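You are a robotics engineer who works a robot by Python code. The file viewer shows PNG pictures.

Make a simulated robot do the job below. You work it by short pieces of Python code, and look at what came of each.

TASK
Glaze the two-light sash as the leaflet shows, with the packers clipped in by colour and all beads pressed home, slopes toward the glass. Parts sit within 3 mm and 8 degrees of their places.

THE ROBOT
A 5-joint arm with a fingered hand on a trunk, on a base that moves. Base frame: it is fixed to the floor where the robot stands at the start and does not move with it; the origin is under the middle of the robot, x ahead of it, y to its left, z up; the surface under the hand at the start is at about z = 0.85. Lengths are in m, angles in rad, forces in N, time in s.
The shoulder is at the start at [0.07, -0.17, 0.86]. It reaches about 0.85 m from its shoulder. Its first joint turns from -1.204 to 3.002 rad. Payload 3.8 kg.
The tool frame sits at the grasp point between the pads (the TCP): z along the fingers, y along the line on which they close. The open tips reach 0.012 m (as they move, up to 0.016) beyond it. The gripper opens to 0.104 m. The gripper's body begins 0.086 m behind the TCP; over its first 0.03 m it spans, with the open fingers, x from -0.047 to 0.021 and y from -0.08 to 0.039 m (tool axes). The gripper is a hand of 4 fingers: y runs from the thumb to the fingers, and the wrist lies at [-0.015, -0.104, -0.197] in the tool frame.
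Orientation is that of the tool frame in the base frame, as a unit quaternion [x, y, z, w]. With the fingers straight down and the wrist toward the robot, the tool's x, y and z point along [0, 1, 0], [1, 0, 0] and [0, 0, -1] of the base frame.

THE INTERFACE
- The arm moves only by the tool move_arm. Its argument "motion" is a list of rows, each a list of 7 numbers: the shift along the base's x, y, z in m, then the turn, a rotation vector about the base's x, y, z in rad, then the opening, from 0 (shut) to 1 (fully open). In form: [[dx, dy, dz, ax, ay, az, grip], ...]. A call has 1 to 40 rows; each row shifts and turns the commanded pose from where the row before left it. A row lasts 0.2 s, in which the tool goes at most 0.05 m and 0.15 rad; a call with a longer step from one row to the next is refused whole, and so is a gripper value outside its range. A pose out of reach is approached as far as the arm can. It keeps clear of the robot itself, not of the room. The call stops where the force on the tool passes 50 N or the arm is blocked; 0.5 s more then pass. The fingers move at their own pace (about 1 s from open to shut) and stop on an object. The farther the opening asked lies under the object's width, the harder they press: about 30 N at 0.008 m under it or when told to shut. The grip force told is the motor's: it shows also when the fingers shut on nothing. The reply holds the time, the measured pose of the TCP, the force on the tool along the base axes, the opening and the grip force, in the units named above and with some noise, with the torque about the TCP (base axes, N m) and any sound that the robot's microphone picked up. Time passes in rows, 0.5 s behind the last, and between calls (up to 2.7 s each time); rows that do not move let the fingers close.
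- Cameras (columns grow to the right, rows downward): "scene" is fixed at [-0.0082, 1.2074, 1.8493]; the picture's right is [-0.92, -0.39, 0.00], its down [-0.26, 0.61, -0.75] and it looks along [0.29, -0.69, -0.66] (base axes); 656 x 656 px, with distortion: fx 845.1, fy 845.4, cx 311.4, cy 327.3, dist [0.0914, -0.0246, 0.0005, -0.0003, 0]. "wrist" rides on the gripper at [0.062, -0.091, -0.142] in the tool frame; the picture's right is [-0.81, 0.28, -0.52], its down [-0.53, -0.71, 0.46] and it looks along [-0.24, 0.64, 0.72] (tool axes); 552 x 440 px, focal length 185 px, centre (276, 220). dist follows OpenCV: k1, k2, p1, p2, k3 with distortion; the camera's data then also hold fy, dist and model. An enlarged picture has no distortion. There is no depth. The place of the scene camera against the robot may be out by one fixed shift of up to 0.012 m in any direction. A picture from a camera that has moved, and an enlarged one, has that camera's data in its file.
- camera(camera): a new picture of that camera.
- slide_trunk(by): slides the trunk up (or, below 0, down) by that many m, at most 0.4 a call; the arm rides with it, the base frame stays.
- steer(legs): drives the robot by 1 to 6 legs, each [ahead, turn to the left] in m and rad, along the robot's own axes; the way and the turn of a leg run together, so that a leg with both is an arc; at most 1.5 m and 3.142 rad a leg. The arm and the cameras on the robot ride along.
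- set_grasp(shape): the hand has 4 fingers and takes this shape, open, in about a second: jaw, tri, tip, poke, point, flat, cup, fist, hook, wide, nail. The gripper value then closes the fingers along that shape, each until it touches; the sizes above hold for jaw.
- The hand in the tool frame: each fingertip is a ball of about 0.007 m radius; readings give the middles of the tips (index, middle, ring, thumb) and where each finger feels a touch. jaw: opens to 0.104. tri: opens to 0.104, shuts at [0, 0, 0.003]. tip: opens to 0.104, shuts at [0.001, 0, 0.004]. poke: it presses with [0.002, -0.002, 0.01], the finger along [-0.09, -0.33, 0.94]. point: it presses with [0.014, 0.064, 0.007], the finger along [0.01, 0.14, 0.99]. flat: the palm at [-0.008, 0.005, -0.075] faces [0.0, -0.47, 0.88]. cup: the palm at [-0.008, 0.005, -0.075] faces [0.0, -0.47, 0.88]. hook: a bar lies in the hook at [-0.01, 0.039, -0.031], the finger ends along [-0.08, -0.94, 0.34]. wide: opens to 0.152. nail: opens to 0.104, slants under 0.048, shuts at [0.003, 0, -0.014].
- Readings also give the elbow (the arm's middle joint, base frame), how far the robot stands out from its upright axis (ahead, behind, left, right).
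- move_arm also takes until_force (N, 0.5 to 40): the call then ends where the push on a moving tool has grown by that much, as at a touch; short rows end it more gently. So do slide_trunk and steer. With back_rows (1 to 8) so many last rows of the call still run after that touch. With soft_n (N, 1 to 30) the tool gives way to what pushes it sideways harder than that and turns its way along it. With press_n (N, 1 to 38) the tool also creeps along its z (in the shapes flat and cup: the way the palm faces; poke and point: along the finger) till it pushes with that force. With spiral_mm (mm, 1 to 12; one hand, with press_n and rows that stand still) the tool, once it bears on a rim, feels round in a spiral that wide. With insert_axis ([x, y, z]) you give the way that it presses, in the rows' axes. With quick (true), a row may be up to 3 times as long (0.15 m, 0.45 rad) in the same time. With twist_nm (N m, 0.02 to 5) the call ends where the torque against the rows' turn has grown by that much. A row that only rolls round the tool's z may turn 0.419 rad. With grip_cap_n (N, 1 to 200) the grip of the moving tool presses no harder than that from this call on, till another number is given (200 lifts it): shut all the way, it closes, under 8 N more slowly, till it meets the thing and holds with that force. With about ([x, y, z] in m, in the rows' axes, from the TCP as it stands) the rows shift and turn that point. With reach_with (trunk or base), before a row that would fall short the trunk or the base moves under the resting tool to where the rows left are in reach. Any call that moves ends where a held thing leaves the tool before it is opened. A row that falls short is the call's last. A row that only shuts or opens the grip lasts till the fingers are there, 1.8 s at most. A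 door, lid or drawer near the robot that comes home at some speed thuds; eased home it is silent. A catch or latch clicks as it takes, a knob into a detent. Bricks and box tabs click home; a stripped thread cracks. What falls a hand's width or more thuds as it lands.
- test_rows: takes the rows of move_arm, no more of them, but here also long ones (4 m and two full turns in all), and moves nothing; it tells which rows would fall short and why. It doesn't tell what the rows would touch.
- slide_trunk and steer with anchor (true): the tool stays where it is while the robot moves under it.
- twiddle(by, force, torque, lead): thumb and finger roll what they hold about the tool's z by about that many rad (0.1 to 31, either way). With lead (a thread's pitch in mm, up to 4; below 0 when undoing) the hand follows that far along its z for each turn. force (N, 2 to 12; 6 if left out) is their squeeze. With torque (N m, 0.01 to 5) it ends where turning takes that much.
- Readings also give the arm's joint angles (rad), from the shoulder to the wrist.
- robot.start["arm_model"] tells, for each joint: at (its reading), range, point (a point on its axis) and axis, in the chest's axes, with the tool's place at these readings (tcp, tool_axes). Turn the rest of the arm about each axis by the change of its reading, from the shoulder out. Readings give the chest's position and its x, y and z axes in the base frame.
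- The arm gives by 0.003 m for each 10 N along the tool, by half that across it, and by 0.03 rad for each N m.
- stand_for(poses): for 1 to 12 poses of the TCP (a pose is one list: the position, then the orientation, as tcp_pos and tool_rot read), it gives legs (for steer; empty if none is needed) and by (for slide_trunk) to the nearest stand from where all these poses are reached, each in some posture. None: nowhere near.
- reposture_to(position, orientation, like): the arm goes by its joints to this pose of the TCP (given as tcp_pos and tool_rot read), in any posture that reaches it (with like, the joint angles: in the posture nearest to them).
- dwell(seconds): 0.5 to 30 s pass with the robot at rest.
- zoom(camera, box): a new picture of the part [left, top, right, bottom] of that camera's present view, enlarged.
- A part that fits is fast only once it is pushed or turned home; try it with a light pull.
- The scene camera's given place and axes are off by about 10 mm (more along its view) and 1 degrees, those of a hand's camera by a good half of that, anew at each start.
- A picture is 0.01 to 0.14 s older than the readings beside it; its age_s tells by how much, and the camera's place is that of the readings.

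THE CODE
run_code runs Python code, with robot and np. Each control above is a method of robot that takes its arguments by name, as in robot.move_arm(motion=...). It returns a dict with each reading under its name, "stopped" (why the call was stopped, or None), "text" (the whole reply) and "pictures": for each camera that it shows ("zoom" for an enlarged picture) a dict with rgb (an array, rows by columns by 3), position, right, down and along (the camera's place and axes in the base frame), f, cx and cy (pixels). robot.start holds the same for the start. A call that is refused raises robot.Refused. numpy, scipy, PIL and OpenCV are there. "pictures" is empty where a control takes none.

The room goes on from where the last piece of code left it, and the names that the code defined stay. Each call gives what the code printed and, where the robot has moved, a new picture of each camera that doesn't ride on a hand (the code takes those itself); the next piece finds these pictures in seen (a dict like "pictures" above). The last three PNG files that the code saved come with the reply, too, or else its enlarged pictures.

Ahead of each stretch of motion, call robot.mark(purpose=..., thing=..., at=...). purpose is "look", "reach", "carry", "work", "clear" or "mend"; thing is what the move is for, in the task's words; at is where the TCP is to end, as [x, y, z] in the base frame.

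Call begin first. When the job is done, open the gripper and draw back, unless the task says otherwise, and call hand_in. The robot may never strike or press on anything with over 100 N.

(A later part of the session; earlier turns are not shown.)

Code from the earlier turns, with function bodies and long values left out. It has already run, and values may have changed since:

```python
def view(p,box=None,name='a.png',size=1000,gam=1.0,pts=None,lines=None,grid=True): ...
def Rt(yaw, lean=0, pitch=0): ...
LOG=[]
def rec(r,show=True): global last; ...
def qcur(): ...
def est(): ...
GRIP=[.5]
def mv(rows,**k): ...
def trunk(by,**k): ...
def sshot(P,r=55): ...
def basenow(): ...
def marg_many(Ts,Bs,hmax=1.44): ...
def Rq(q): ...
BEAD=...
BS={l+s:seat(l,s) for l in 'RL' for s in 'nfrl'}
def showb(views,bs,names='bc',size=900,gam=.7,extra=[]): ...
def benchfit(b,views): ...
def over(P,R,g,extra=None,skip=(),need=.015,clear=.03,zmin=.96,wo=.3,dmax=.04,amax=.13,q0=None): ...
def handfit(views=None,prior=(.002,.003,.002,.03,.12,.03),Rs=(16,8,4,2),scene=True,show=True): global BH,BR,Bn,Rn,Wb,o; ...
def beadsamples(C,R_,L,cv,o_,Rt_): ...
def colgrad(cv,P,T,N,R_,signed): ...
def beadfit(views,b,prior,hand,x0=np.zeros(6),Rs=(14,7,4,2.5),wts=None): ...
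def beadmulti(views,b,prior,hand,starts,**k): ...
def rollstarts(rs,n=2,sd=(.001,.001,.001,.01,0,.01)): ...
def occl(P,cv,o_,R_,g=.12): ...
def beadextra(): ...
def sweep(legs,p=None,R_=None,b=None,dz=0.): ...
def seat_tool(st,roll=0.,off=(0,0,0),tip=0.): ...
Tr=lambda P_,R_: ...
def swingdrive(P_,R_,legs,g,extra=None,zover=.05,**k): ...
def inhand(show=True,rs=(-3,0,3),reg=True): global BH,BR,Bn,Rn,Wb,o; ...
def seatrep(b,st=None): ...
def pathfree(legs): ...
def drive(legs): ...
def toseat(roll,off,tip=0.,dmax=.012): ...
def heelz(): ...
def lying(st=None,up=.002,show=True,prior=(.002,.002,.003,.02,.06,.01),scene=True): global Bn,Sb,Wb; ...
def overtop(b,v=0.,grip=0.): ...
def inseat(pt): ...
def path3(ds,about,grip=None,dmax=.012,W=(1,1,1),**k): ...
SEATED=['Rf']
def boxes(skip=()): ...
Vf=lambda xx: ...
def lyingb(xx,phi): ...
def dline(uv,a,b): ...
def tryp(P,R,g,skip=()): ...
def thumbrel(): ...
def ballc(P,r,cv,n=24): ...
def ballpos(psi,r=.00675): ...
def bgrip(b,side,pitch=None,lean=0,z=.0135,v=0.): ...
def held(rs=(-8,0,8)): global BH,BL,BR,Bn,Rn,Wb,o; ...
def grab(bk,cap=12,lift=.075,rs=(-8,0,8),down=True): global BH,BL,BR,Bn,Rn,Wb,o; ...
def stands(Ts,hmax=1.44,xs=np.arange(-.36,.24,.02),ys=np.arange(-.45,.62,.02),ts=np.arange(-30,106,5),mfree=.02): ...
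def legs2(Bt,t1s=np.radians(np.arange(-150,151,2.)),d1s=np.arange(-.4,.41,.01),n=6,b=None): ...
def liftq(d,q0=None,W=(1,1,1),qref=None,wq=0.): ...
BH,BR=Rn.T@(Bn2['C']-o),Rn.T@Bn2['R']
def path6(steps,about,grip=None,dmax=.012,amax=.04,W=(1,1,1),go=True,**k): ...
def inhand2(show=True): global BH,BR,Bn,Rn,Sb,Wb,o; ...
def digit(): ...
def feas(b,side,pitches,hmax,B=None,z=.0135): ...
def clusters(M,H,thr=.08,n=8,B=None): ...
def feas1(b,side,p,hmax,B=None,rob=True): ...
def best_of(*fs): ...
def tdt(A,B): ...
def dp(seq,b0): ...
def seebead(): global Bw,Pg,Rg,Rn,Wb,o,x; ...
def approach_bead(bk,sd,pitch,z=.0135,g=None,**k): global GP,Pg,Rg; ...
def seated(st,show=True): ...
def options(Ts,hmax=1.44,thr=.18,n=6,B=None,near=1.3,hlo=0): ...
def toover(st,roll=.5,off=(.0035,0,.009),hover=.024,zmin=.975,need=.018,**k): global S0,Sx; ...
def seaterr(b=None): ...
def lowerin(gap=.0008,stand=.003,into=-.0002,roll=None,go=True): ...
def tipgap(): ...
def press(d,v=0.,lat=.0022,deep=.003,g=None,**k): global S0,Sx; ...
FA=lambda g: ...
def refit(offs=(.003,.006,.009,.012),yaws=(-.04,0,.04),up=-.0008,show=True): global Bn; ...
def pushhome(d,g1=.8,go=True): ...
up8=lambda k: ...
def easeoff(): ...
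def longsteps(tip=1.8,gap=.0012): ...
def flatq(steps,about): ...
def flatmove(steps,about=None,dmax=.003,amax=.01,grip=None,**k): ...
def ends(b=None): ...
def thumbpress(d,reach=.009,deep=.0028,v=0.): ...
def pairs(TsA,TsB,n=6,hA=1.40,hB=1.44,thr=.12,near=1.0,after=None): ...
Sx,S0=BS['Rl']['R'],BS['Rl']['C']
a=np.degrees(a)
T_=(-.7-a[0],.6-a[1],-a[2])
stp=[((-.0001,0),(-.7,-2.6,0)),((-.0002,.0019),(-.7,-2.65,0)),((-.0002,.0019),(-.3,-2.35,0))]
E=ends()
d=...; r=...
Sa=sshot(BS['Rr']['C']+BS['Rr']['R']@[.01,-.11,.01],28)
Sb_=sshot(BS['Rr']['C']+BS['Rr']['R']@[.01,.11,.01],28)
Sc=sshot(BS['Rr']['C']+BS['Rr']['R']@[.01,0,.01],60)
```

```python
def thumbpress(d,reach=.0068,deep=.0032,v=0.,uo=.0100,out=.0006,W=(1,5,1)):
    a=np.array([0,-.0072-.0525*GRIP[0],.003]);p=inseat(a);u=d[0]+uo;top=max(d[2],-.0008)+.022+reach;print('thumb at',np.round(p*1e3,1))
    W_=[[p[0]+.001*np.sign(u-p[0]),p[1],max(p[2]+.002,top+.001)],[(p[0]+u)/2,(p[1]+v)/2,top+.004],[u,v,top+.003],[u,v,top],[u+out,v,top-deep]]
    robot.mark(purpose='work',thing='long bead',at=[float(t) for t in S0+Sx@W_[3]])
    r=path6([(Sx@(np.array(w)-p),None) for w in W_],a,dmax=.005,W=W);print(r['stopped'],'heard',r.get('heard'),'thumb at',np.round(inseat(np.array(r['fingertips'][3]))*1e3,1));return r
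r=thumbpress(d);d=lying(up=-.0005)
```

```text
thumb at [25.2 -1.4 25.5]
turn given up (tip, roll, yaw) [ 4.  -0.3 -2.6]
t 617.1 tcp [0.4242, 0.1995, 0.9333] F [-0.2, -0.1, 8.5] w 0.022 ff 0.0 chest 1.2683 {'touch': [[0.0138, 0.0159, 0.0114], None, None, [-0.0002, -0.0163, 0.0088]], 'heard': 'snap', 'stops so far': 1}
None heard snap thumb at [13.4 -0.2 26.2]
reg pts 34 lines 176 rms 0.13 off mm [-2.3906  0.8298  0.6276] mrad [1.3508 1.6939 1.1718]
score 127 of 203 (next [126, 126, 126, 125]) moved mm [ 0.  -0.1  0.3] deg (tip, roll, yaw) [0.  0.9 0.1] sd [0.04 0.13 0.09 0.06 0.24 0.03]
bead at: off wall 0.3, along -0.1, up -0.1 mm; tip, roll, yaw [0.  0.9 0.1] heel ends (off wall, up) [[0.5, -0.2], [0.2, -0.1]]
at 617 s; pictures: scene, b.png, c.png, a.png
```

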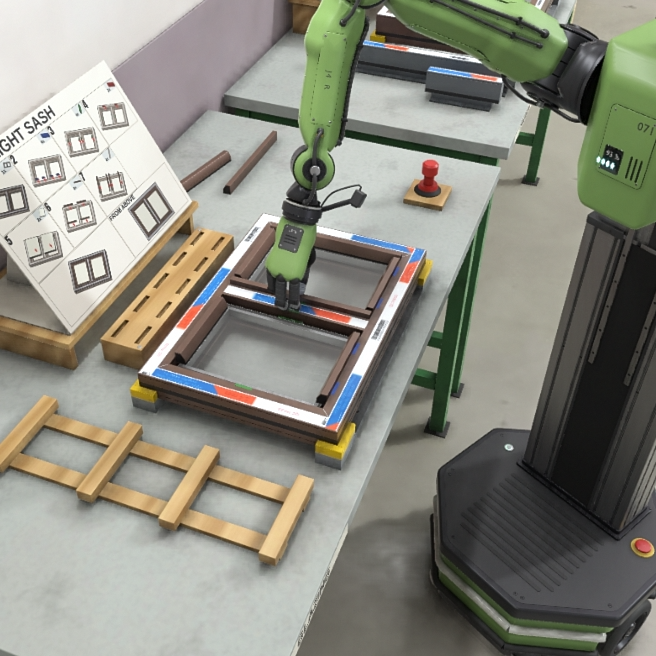

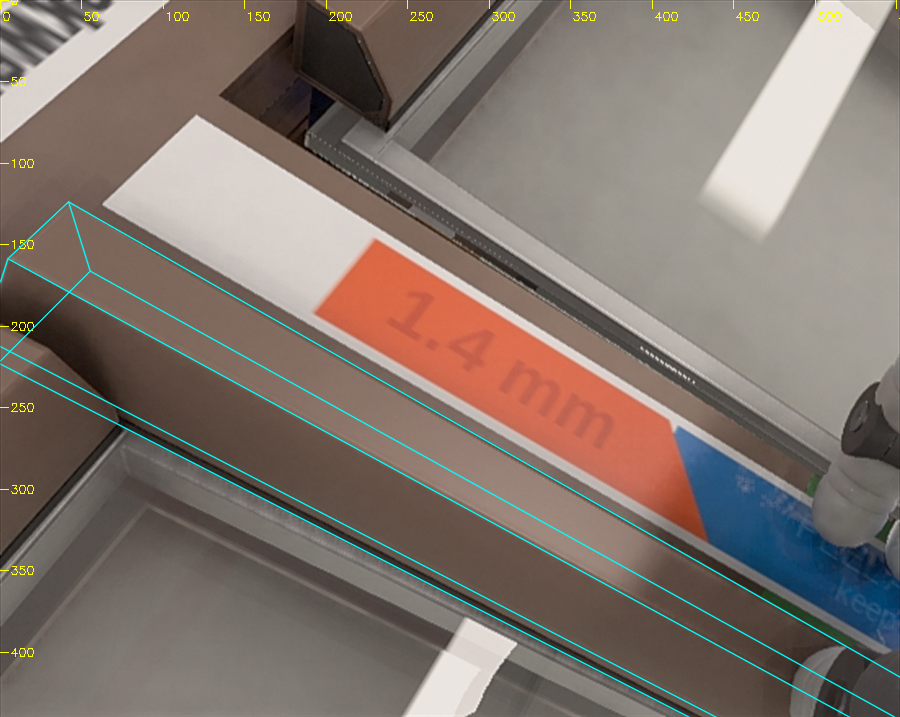

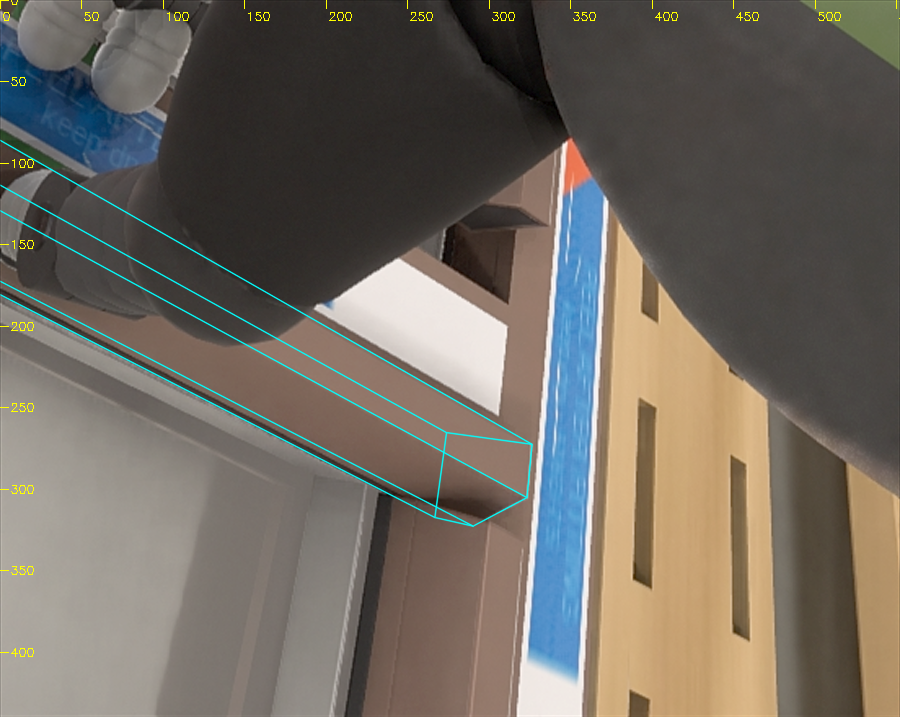

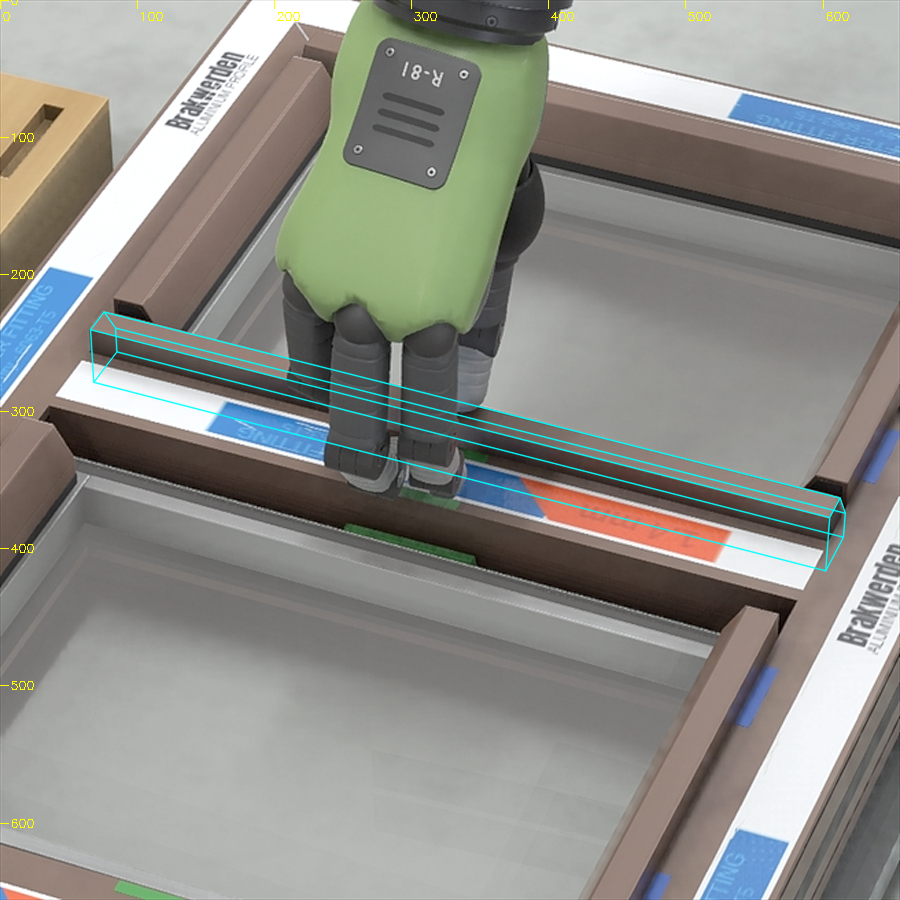

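```python
SEATED.append('Rl')
aT=np.array([0,-.0072-.0525*GRIP[0],.003]);sR=BS['Rr']
for pit in (-8,-4,0,4):
  for lean in (-4,0,4):
    R_=Rt(90.9,lean,pit);P_=sR['C']+sR['R']@[.0100,0,.0285]-R_@aT;m,h,q=marg_many([(P_,R_)],[basenow()],hmax=1.46);print(pit,lean,np.round(m[0],2),np.round(h[0],3),np.round(np.degrees(q[0,0])))
print(np.round(np.degrees(qcur())))
```

```text
-8 -4 [0.1] [1.385] [-60. 101. 110. -10.  75.]
-8 0 [0.09] [1.385] [-61. 103. 107.  -3.  78.]
-8 4 [0.08] [1.383] [-61. 104. 104.   3.  80.]
-4 -4 [0.14] [1.387] [-58.  95. 109.  -7.  69.]
-4 0 [0.13] [1.386] [-58.  97. 107.  -1.  73.]
-4 4 [0.12] [1.383] [-59.  98. 104.   4.  76.]
0 -4 [0.19] [1.391] [-55.  89. 108.  -4.  64.]
0 0 [0.17] [1.388] [-56.  91. 106.   1.  68.]
0 4 [0.16] [1.385] [-57.  93. 103.   7.  72.]
4 -4 [0.22] [1.396] [-53.  84. 106.  -1.  59.]
4 0 [0.21] [1.392] [-54.  86. 104.   4.  64.]
4 4 [0.2] [1.387] [-55.  88. 102.   9.  68.]
[-54. 139. 109.  -5. 114.]
at 617 s; pictures: none, as the robot has not moved
```

```python
Rp=Rt(90.9,0,0);Pp=sR['C']+sR['R']@[.0195,0,.019]-Rp@FA(.7)
robot.mark(purpose='mend',thing='long bead',at=[float(v) for v in Pp])
r=trunk(.006,until_force=20);print(r.get('heard'))
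over(Pp,Rp,.7,zmin=.965,need=.02,clear=.025);print(last.get('heard'))
SEATK,SIDE='Rr',1;Sx,S0=sR['R'],sR['C']
d=lying(up=-.0003);print(np.round(inseat(digit())*1e3,1),np.round(inseat(np.array(last['fingertips'][3]))*1e3,1))
```

```text
t 618.2 tcp [0.4231, 0.1985, 0.9373] F [-0.3, 0.5, 0.0] w 0.0189 ff 0.1 chest 1.2747 {'stops so far': 1}
None
up 0.168 {'seatedRr': 0.02, 'sash': 0.029, 'seatedRf': 0.097} max tilt 10
t 620.6 tcp [0.4235, 0.1988, 1.1045] F [1.0, -0.1, 0.0] w 0.0189 ff 0.1 chest 1.4419 {'stops so far': 1}
t 623.0 tcp [0.4264, -0.021, 0.9587] F [0.3, -0.4, 0.0] w 0.0694 ff 0.1 chest 1.4424 {'stops so far': 1}
None
reg pts 30 lines 163 rms 0.18 off mm [-1.7797  0.014  -0.7776] mrad [2.9813 1.1428 1.7645]
score 125 of 230 (next [124, 124, 124, 123]) moved mm [-0.9 -0.3 -0.3] deg (tip, roll, yaw) [ 0.1 -3.   0. ] sd [0.11 0.14 0.1  0.06 0.82 0.06]
bead at: off wall 0.4, along -0.3, up -1.0 mm; tip, roll, yaw [ 0.1 -3.   0. ] heel ends (off wall, up) [[0.5, -1.2], [0.3, -0.9]]
[17.6  0.6 47.3] [-69.2  -0.5  48.6]
at 623 s; pictures: scene, b.png, c.png, a.png
```

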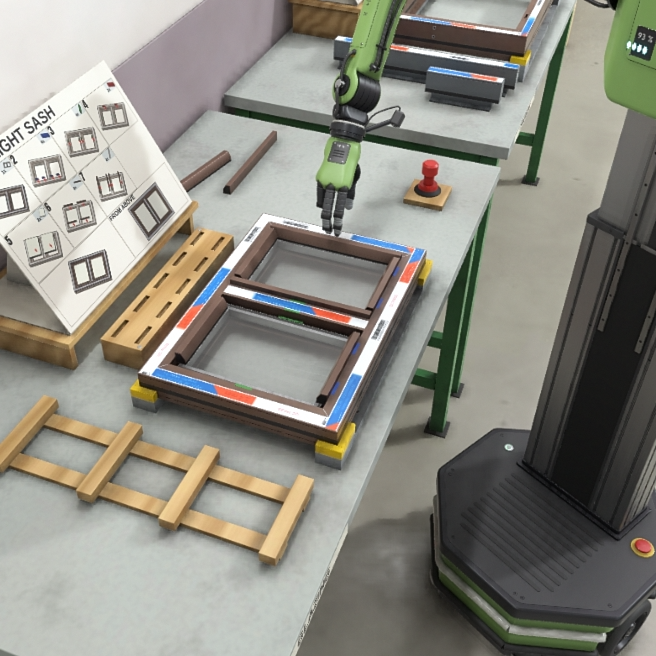

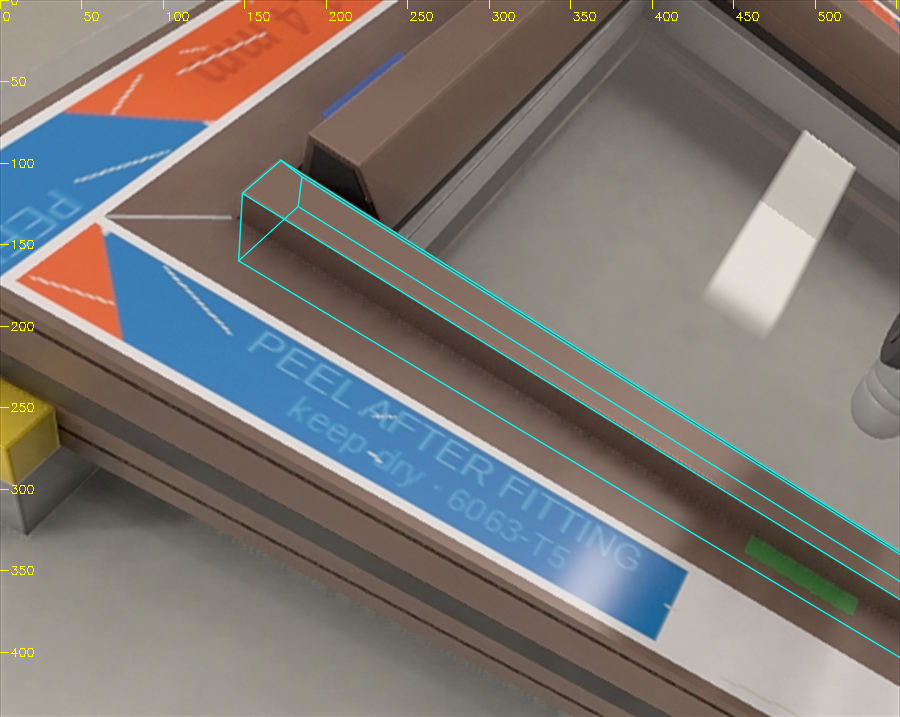

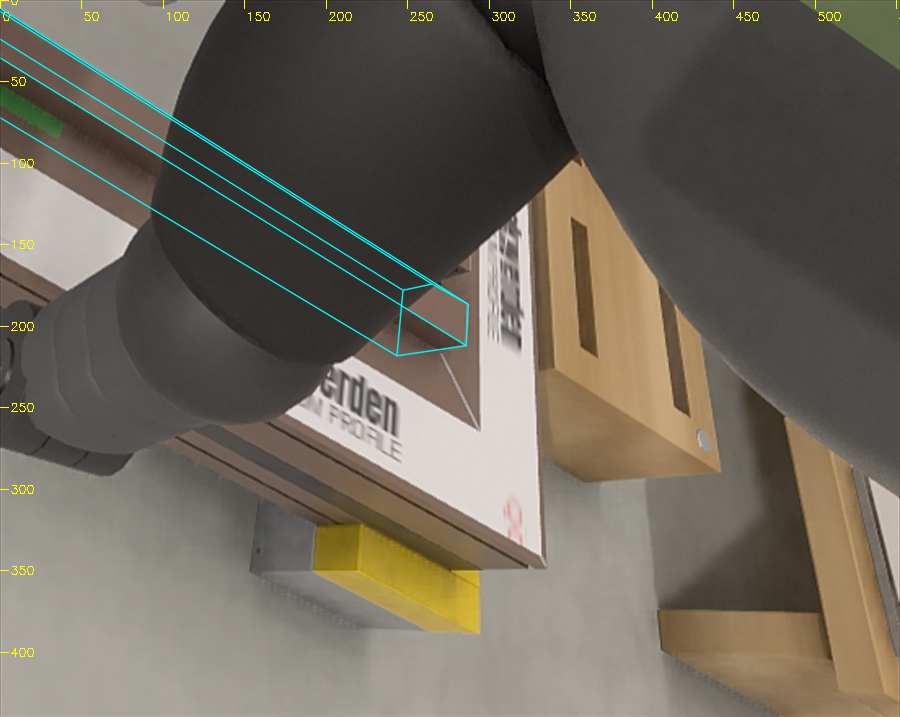

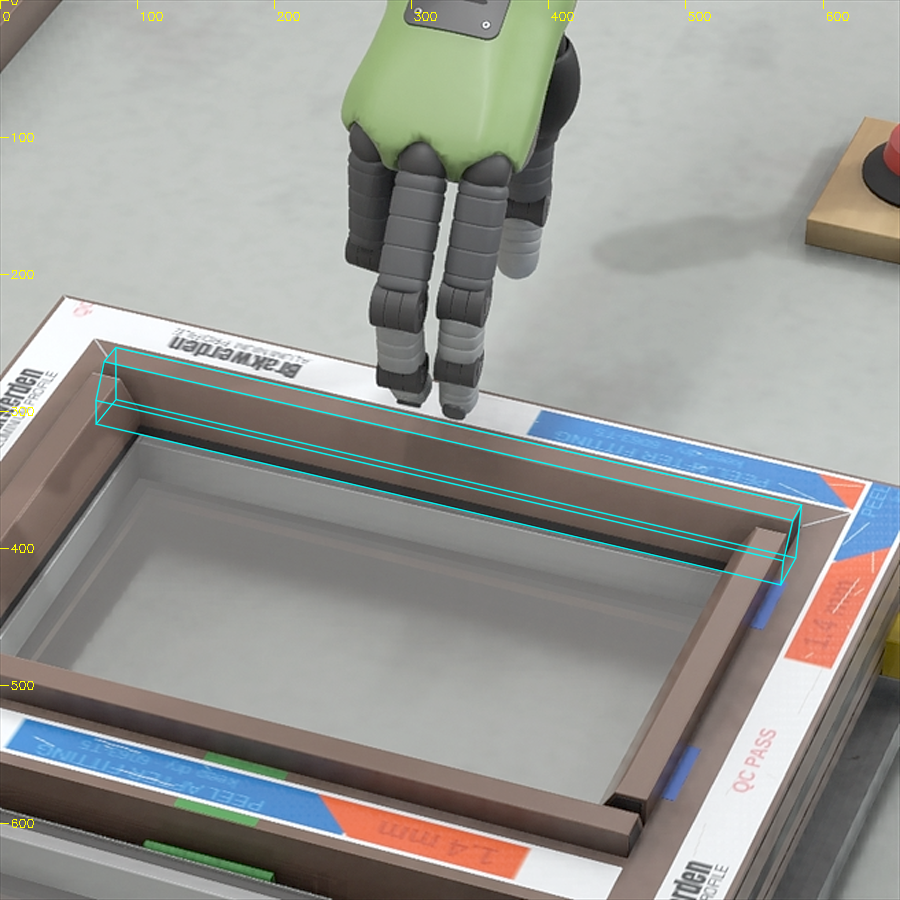

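```python
p=inseat(digit());r=flatmove([((.0205-p[0],-p[1]),(0,0,0))],about=digit());p=inseat(digit());print(np.round(p*1e3,1))
r=trunk(.0125-p[2],until_force=5);print(r['stopped'],r.get('heard'),np.round(inseat(digit())*1e3,1),r['fingertips'])
d=lying(up=-.0003)
```

```text
height gives mm [1.8]
t 623.7 tcp [0.4275, -0.0182, 0.96] F [-0.3, 0.2, -0.5] w 0.0694 ff 0.0 chest 1.4424 {'stops so far': 1}
[21.3  0.5 49. ]
t 626.5 tcp [0.4288, -0.0176, 0.9234] F [-0.2, 0.6, 0.4] w 0.0694 ff 0.1 chest 1.4054 {'stops so far': 1}
None None [23.  -1.1 12.8] [[0.009, 0.0435, 0.0034], [-0.0087, 0.0436, 0.0044], [-0.0252, -0.0063, -0.0551], [0.0002, -0.044, 0.0028]]
reg pts 28 lines 153 rms 0.19 off mm [-1.6092 -1.2341 -0.1923] mrad [ 2.2205  1.9753 -0.0289]
score 109 of 223 (next [108, 108, 107, 107]) moved mm [-0.8 -0.4 -0.1] deg (tip, roll, yaw) [ 0.1 -1.6  0.1] sd [0.11 0.14 0.09 0.06 0.77 0.05]
bead at: off wall 0.1, along -0.4, up -0.6 mm; tip, roll, yaw [ 0.1 -1.6  0.1] heel ends (off wall, up) [[0.3, -0.7], [-0.1, -0.5]]
at 627 s; pictures: scene, b.png, c.png, a.png
```

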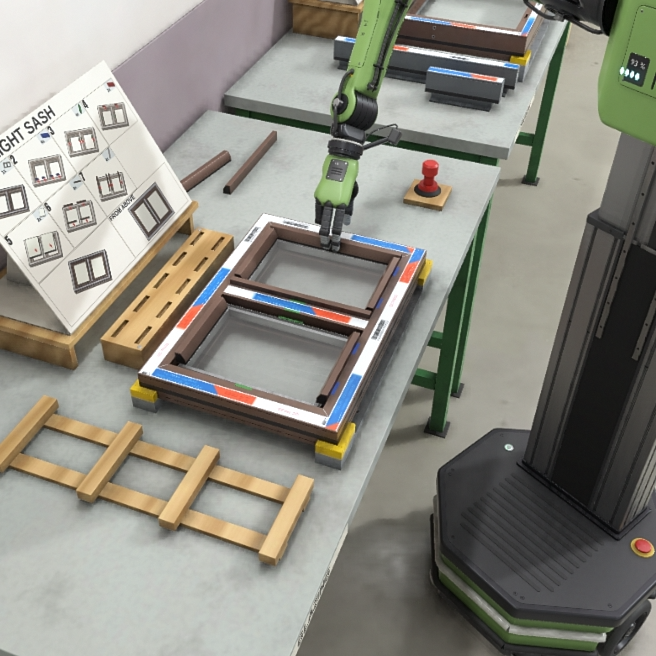

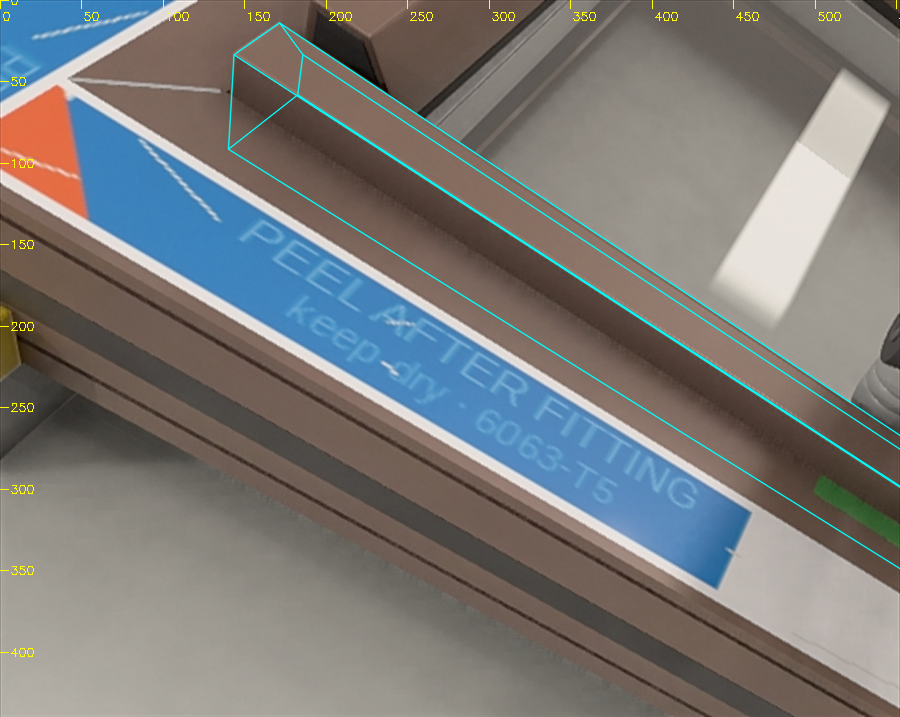

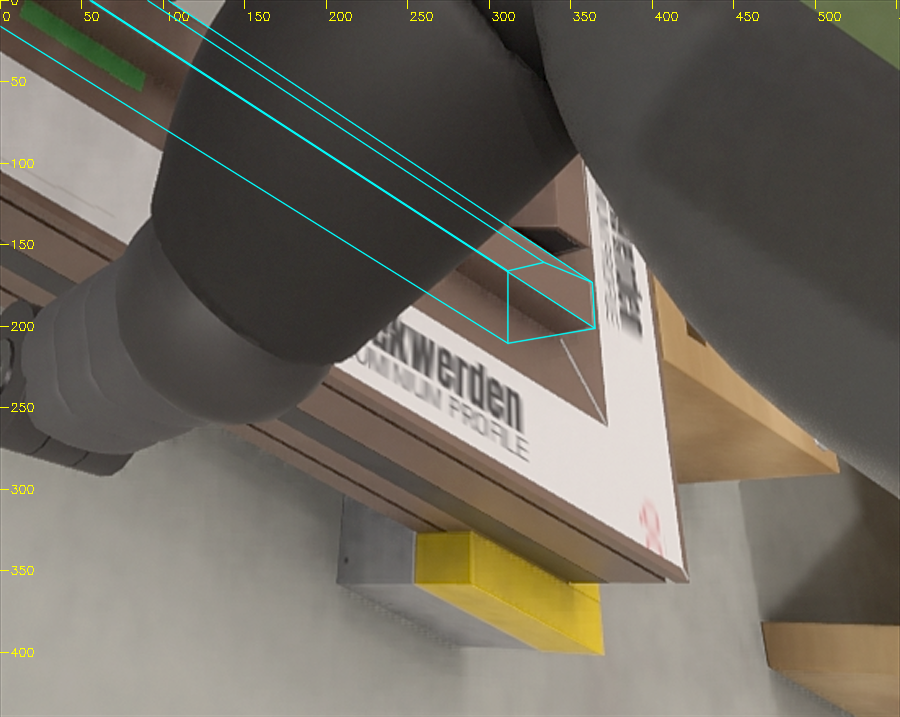

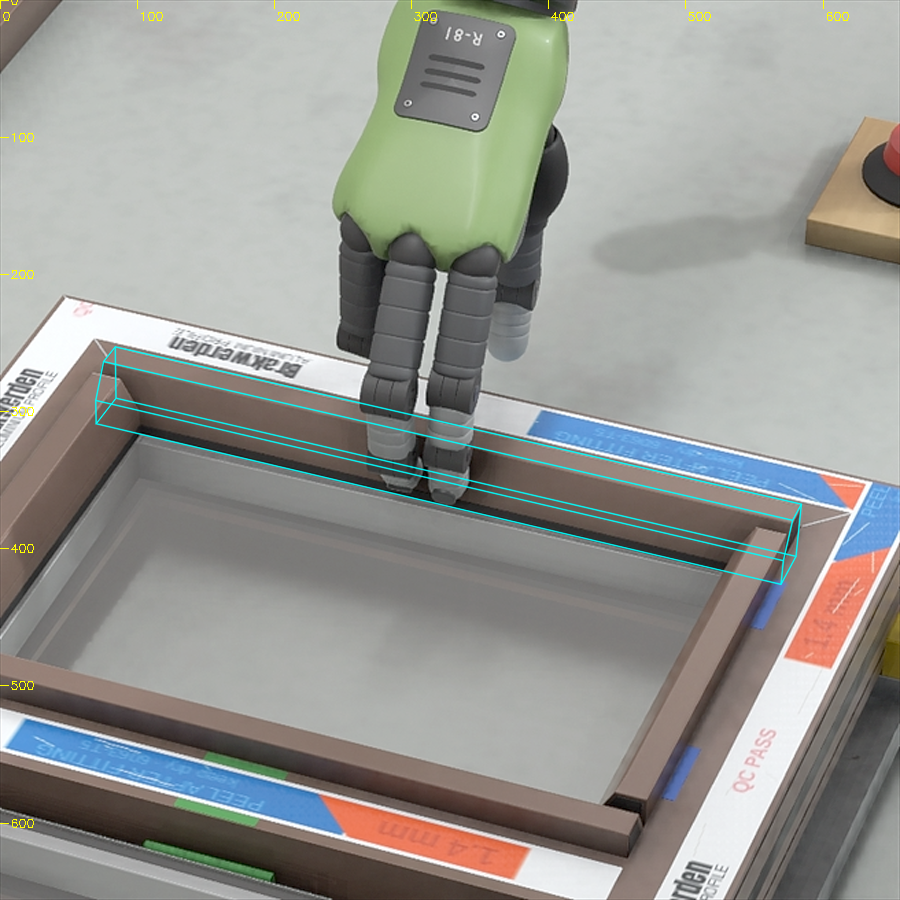

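```python
p=inseat(digit());print(np.round(p*1e3,1))
W_=[[.0215,0,.0178],[.0193,0,.0168],[.0163,0,.0120]]
r=path6([(Sx@(np.array(w)-p),None) for w in W_],digit(),dmax=.0025,W=(2,.5,2),until_force=8)
print(r['stopped'],r.get('heard'),np.round(inseat(digit())*1e3,1),r['fingertips'])
d=lying(up=-.0003)
```

```text
[21.7 -1.4 13.3]
turn given up (tip, roll, yaw) [ 0.8 -1.6  0.6]
t 628.4 tcp [0.4271, -0.0203, 0.9215] F [-1.0, 2.5, 5.3] w 0.0727 ff 0.0 chest 1.4056 {'touch': [[0.0096, 0.0407, 0.0075], [-0.009, 0.0411, 0.0052], None, None], 'heard': 'snap', 'stops so far': 1}
None snap [20.9  0.8 14.8] [[0.0091, 0.0462, 0.0037], [-0.0087, 0.0445, 0.0042], [-0.0252, -0.0063, -0.0551], [0.0004, -0.0449, 0.0032]]
reg pts 27 lines 155 rms 0.18 off mm [-1.4711 -1.3444 -1.546 ] mrad [ 1.5529  1.4801 -0.1073]
score 110 of 223 (next [109, 109, 109, 108]) moved mm [-0.5 -0.4  0.3] deg (tip, roll, yaw) [ 0.1 -1.3  0.1] sd [0.11 0.15 0.09 0.06 0.73 0.06]
bead at: off wall 0.3, along -0.4, up -0.2 mm; tip, roll, yaw [ 0.1 -1.3  0.1] heel ends (off wall, up) [[0.6, -0.3], [-0.0, -0.0]]
at 628 s; pictures: scene, b.png, c.png, a.png
```

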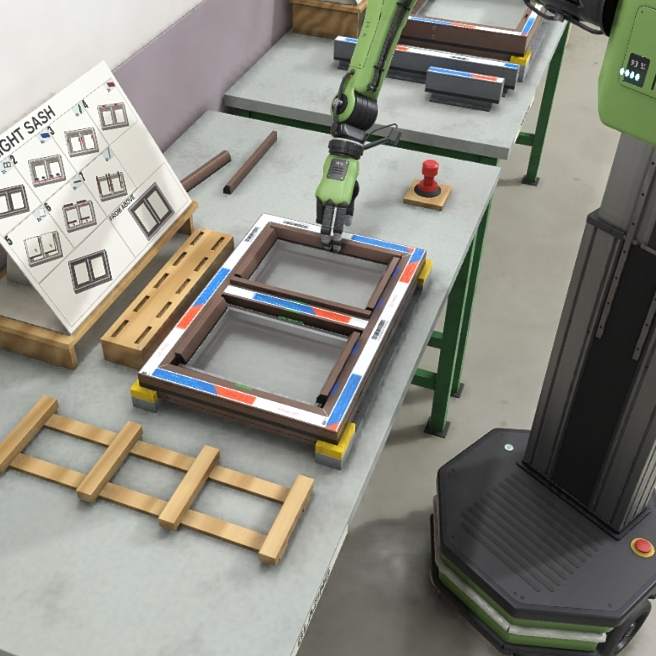

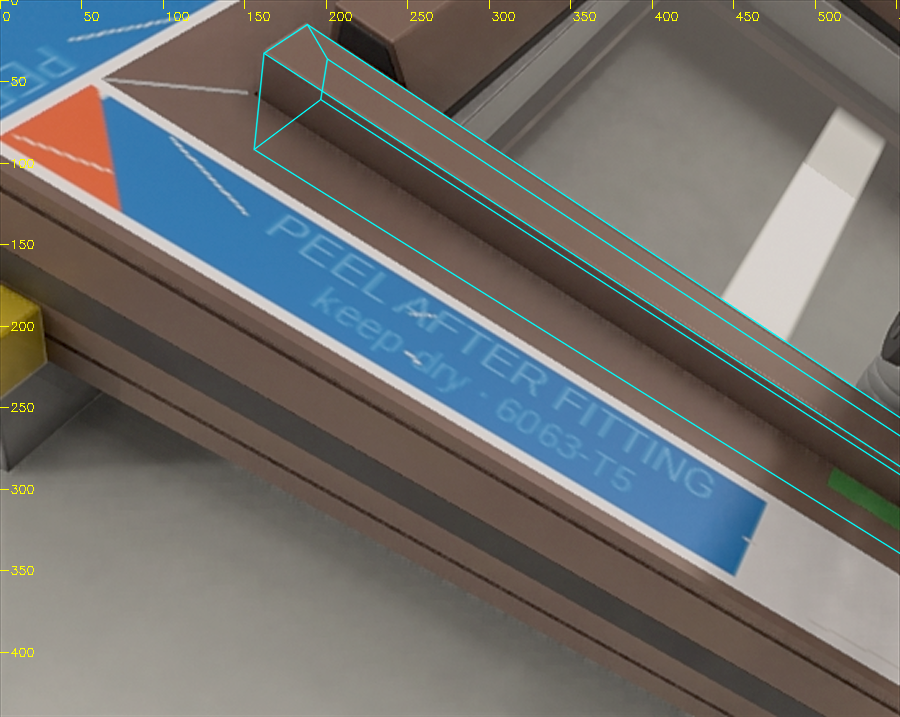

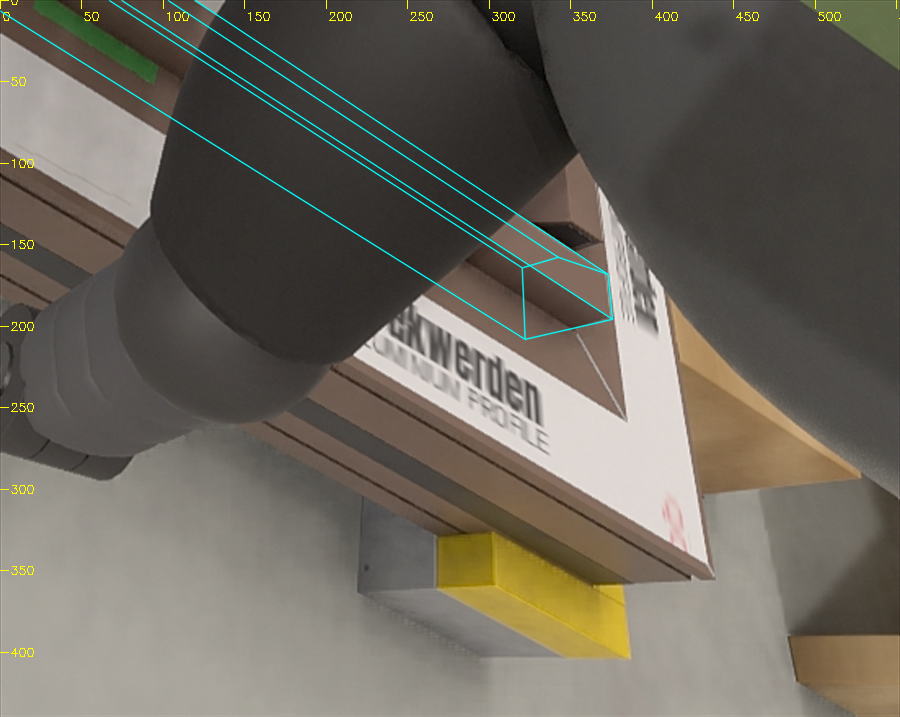

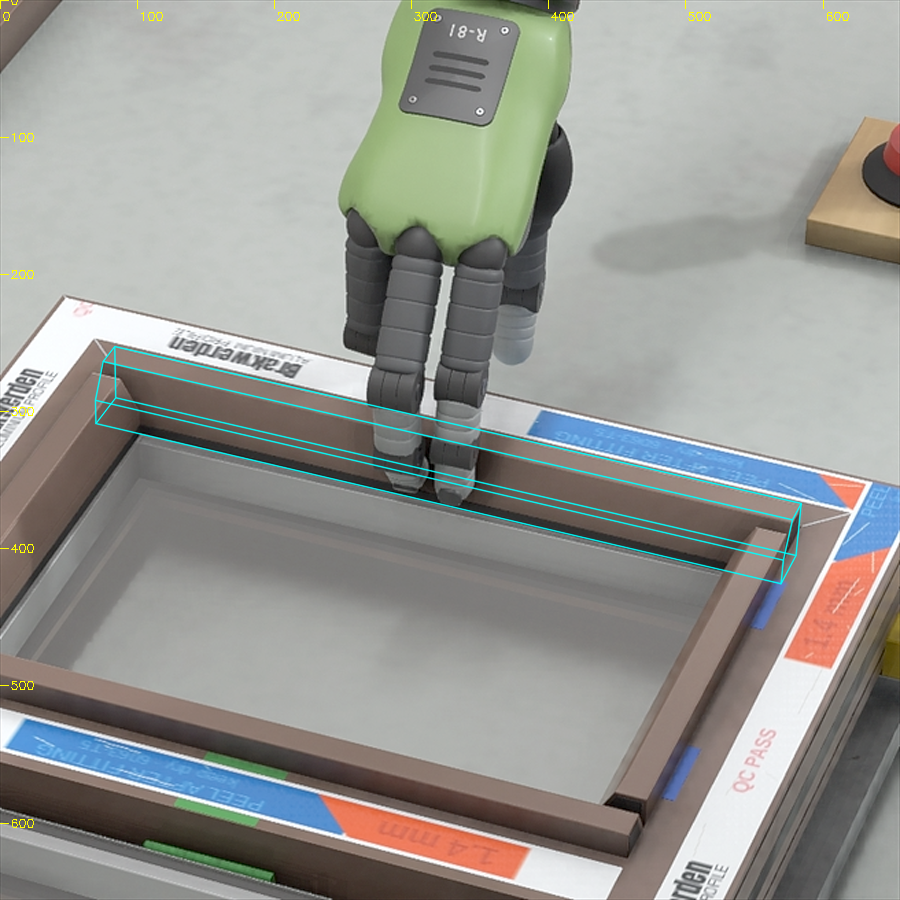

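```python
robot.mark(purpose='clear',thing='long bead',at=[float(t) for t in est()[0]+Sx@[.01,0,.012]])
r=path6([(Sx@np.array([.005,0,.005]),None),(Sx@np.array([.010,0,.012]),None)],digit(),dmax=.003,W=(2,.5,2));print(r['stopped'],r.get('heard'))
d=lying(up=-.0003)
Ts=[bgrip(BEAD['C'],1,p,z=.015) for p in (10,11,12)]+[bgrip(up8('Lr'),1,p,z=.015) for p in (11,13,16)]
m,h,q=marg_many(Ts,[basenow()]);print(np.round(m,2),np.round(h,2),np.round(np.degrees(q[0])))
```

```text
turn given up (tip, roll, yaw) [ 1.6 -6.3  1.3]
t 630.0 tcp [0.4285, -0.0126, 0.9268] F [0.6, 0.7, -0.4] w 0.0704 ff 0.1 chest 1.4052 {'stops so far': 1}
None None
reg pts 25 lines 160 rms 0.18 off mm [-0.3615 -1.2128 -1.2807] mrad [ 1.239  -0.3899  1.2698]
score 119 of 228 (next [118, 118, 118, 118]) moved mm [-0.5 -0.3  0.4] deg (tip, roll, yaw) [ 0.1 -1.3  0.1] sd [0.1  0.13 0.08 0.06 0.67 0.06]
bead at: off wall 0.3, along -0.3, up -0.0 mm; tip, roll, yaw [ 0.1 -1.3  0.1] heel ends (off wall, up) [[0.6, -0.3], [-0.0, 0.2]]
[[0.21 0.26 0.31 0.29 0.28 0.27]] [[1.28 1.29 1.29 1.16 1.15 1.15]] [[-54.  79.  49.   1. 127.]
 [-51.  78.  48.  -0. 125.]
 [-48.  76.  48.  -1. 121.]
 [-32. 122. 114.   0. 104.]
 [-31. 119. 115.  -0. 102.]
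 [-29. 115. 116.  -1. 100.]]
at 630 s; pictures: scene, b.png, c.png, a.png
```

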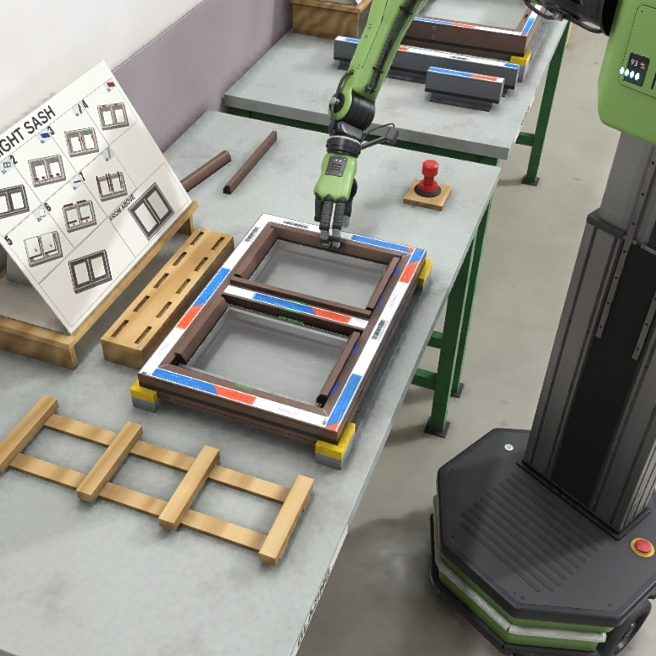

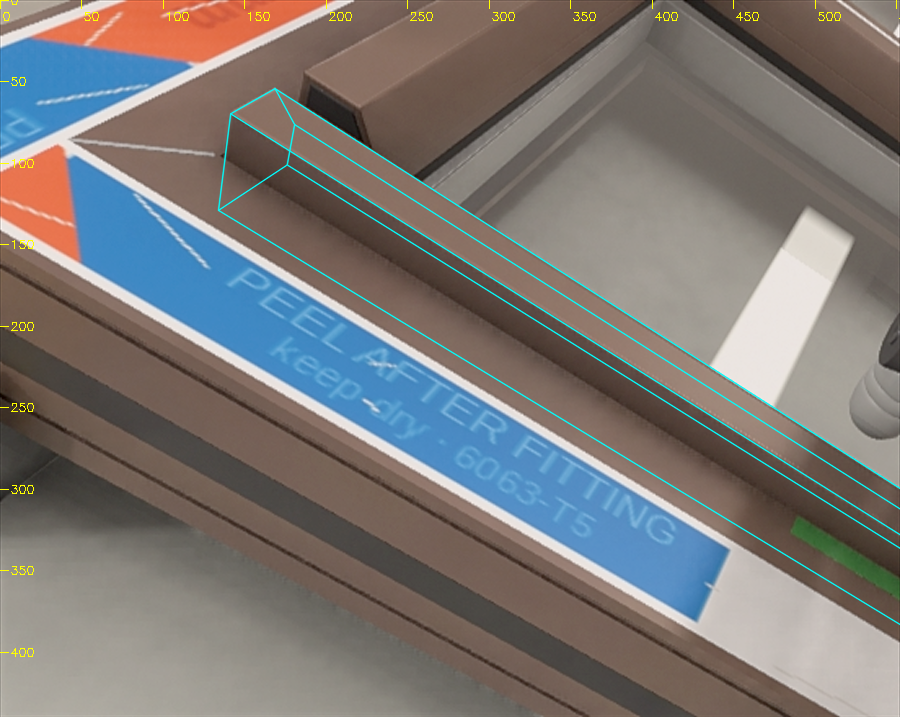

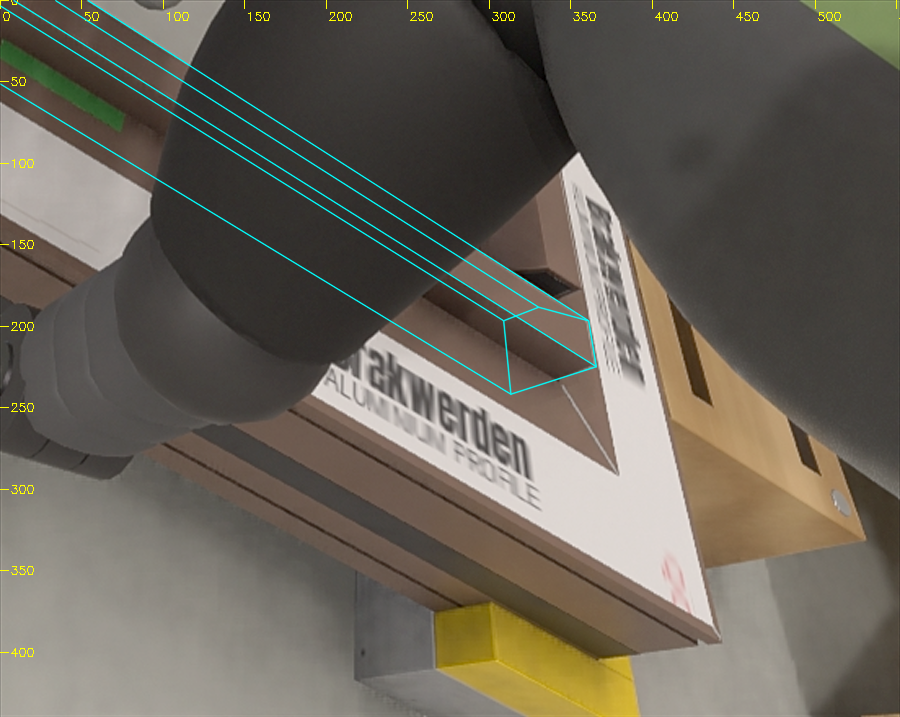

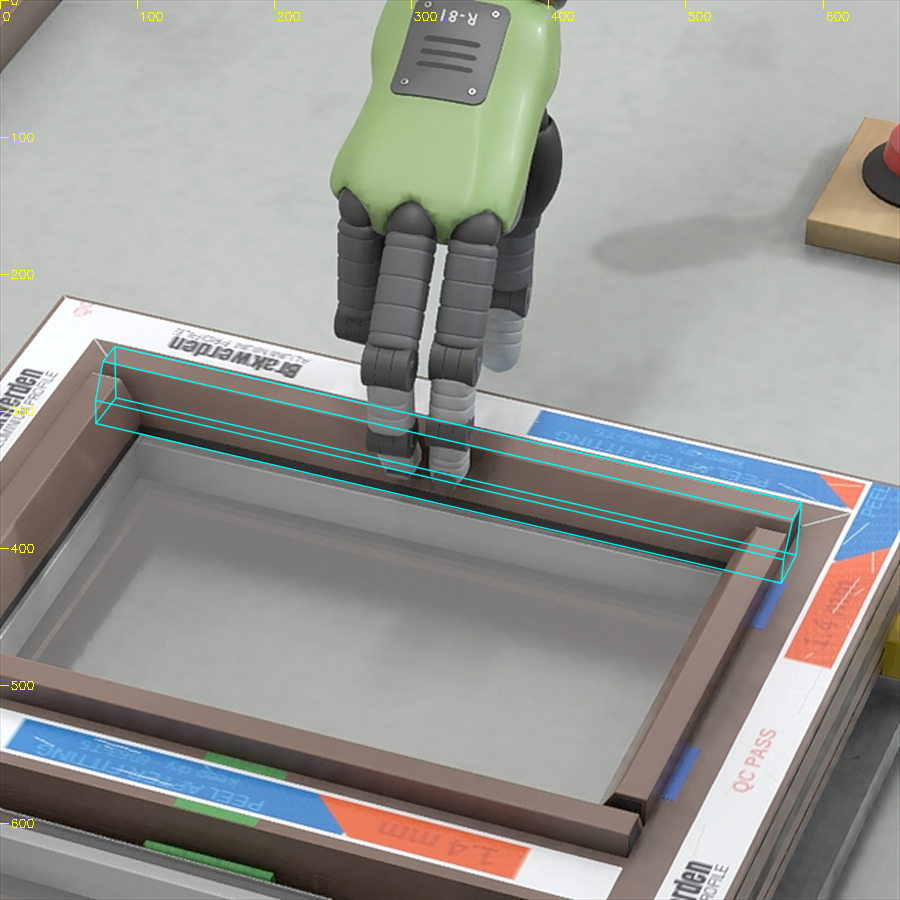

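```python
SEATK,SIDE='Lr',1
print('mullion width',(BS['Lr']['R'].T@(BS['Rl']['C']-BS['Lr']['C']))[0])
approach_bead('C',1,9.5,z=.0148,g=.26,zmin=.97,need=.02);print([(l['time_s'],l['heard']) for l in LOG[-6:] if l.get('heard')])
```

```text
mullion width -0.030200000000000008
up 0.026 {'seatedRr': 0.021, 'sash': 0.025, 'seatedRf': 0.038} max tilt 10
t 630.9 tcp [0.4268, -0.0128, 0.954] F [-0.1, 0.6, -0.6] w 0.0705 ff 0.1 chest 1.4317 {'stops so far': 1}
t 634.7 tcp [0.7421, -0.2852, 1.017] F [0.7, -0.1, 0.1] w 0.028 ff 0.0 chest 1.4317 {'stops so far': 1}
t 636.6 tcp [0.7397, -0.2852, 0.8997] F [-0.8, 0.3, 0.1] w 0.0264 ff 0.0 chest 1.3154 {'stops so far': 1}
inliers [36, 28] of [36, 28] sd [0.06 0.07 0.09 0.41]
bead seen off by [-1.4 -1.5  1.9 -1.1]
err mm [ 1.3224  1.3793 31.3462] deg [ 0.0511 -0.22    0.2346]
in bead axes [ 1.3  1.4 31.3]
[(628.4, 'snap')]
at 637 s; pictures: scene, b.png, c.png
```

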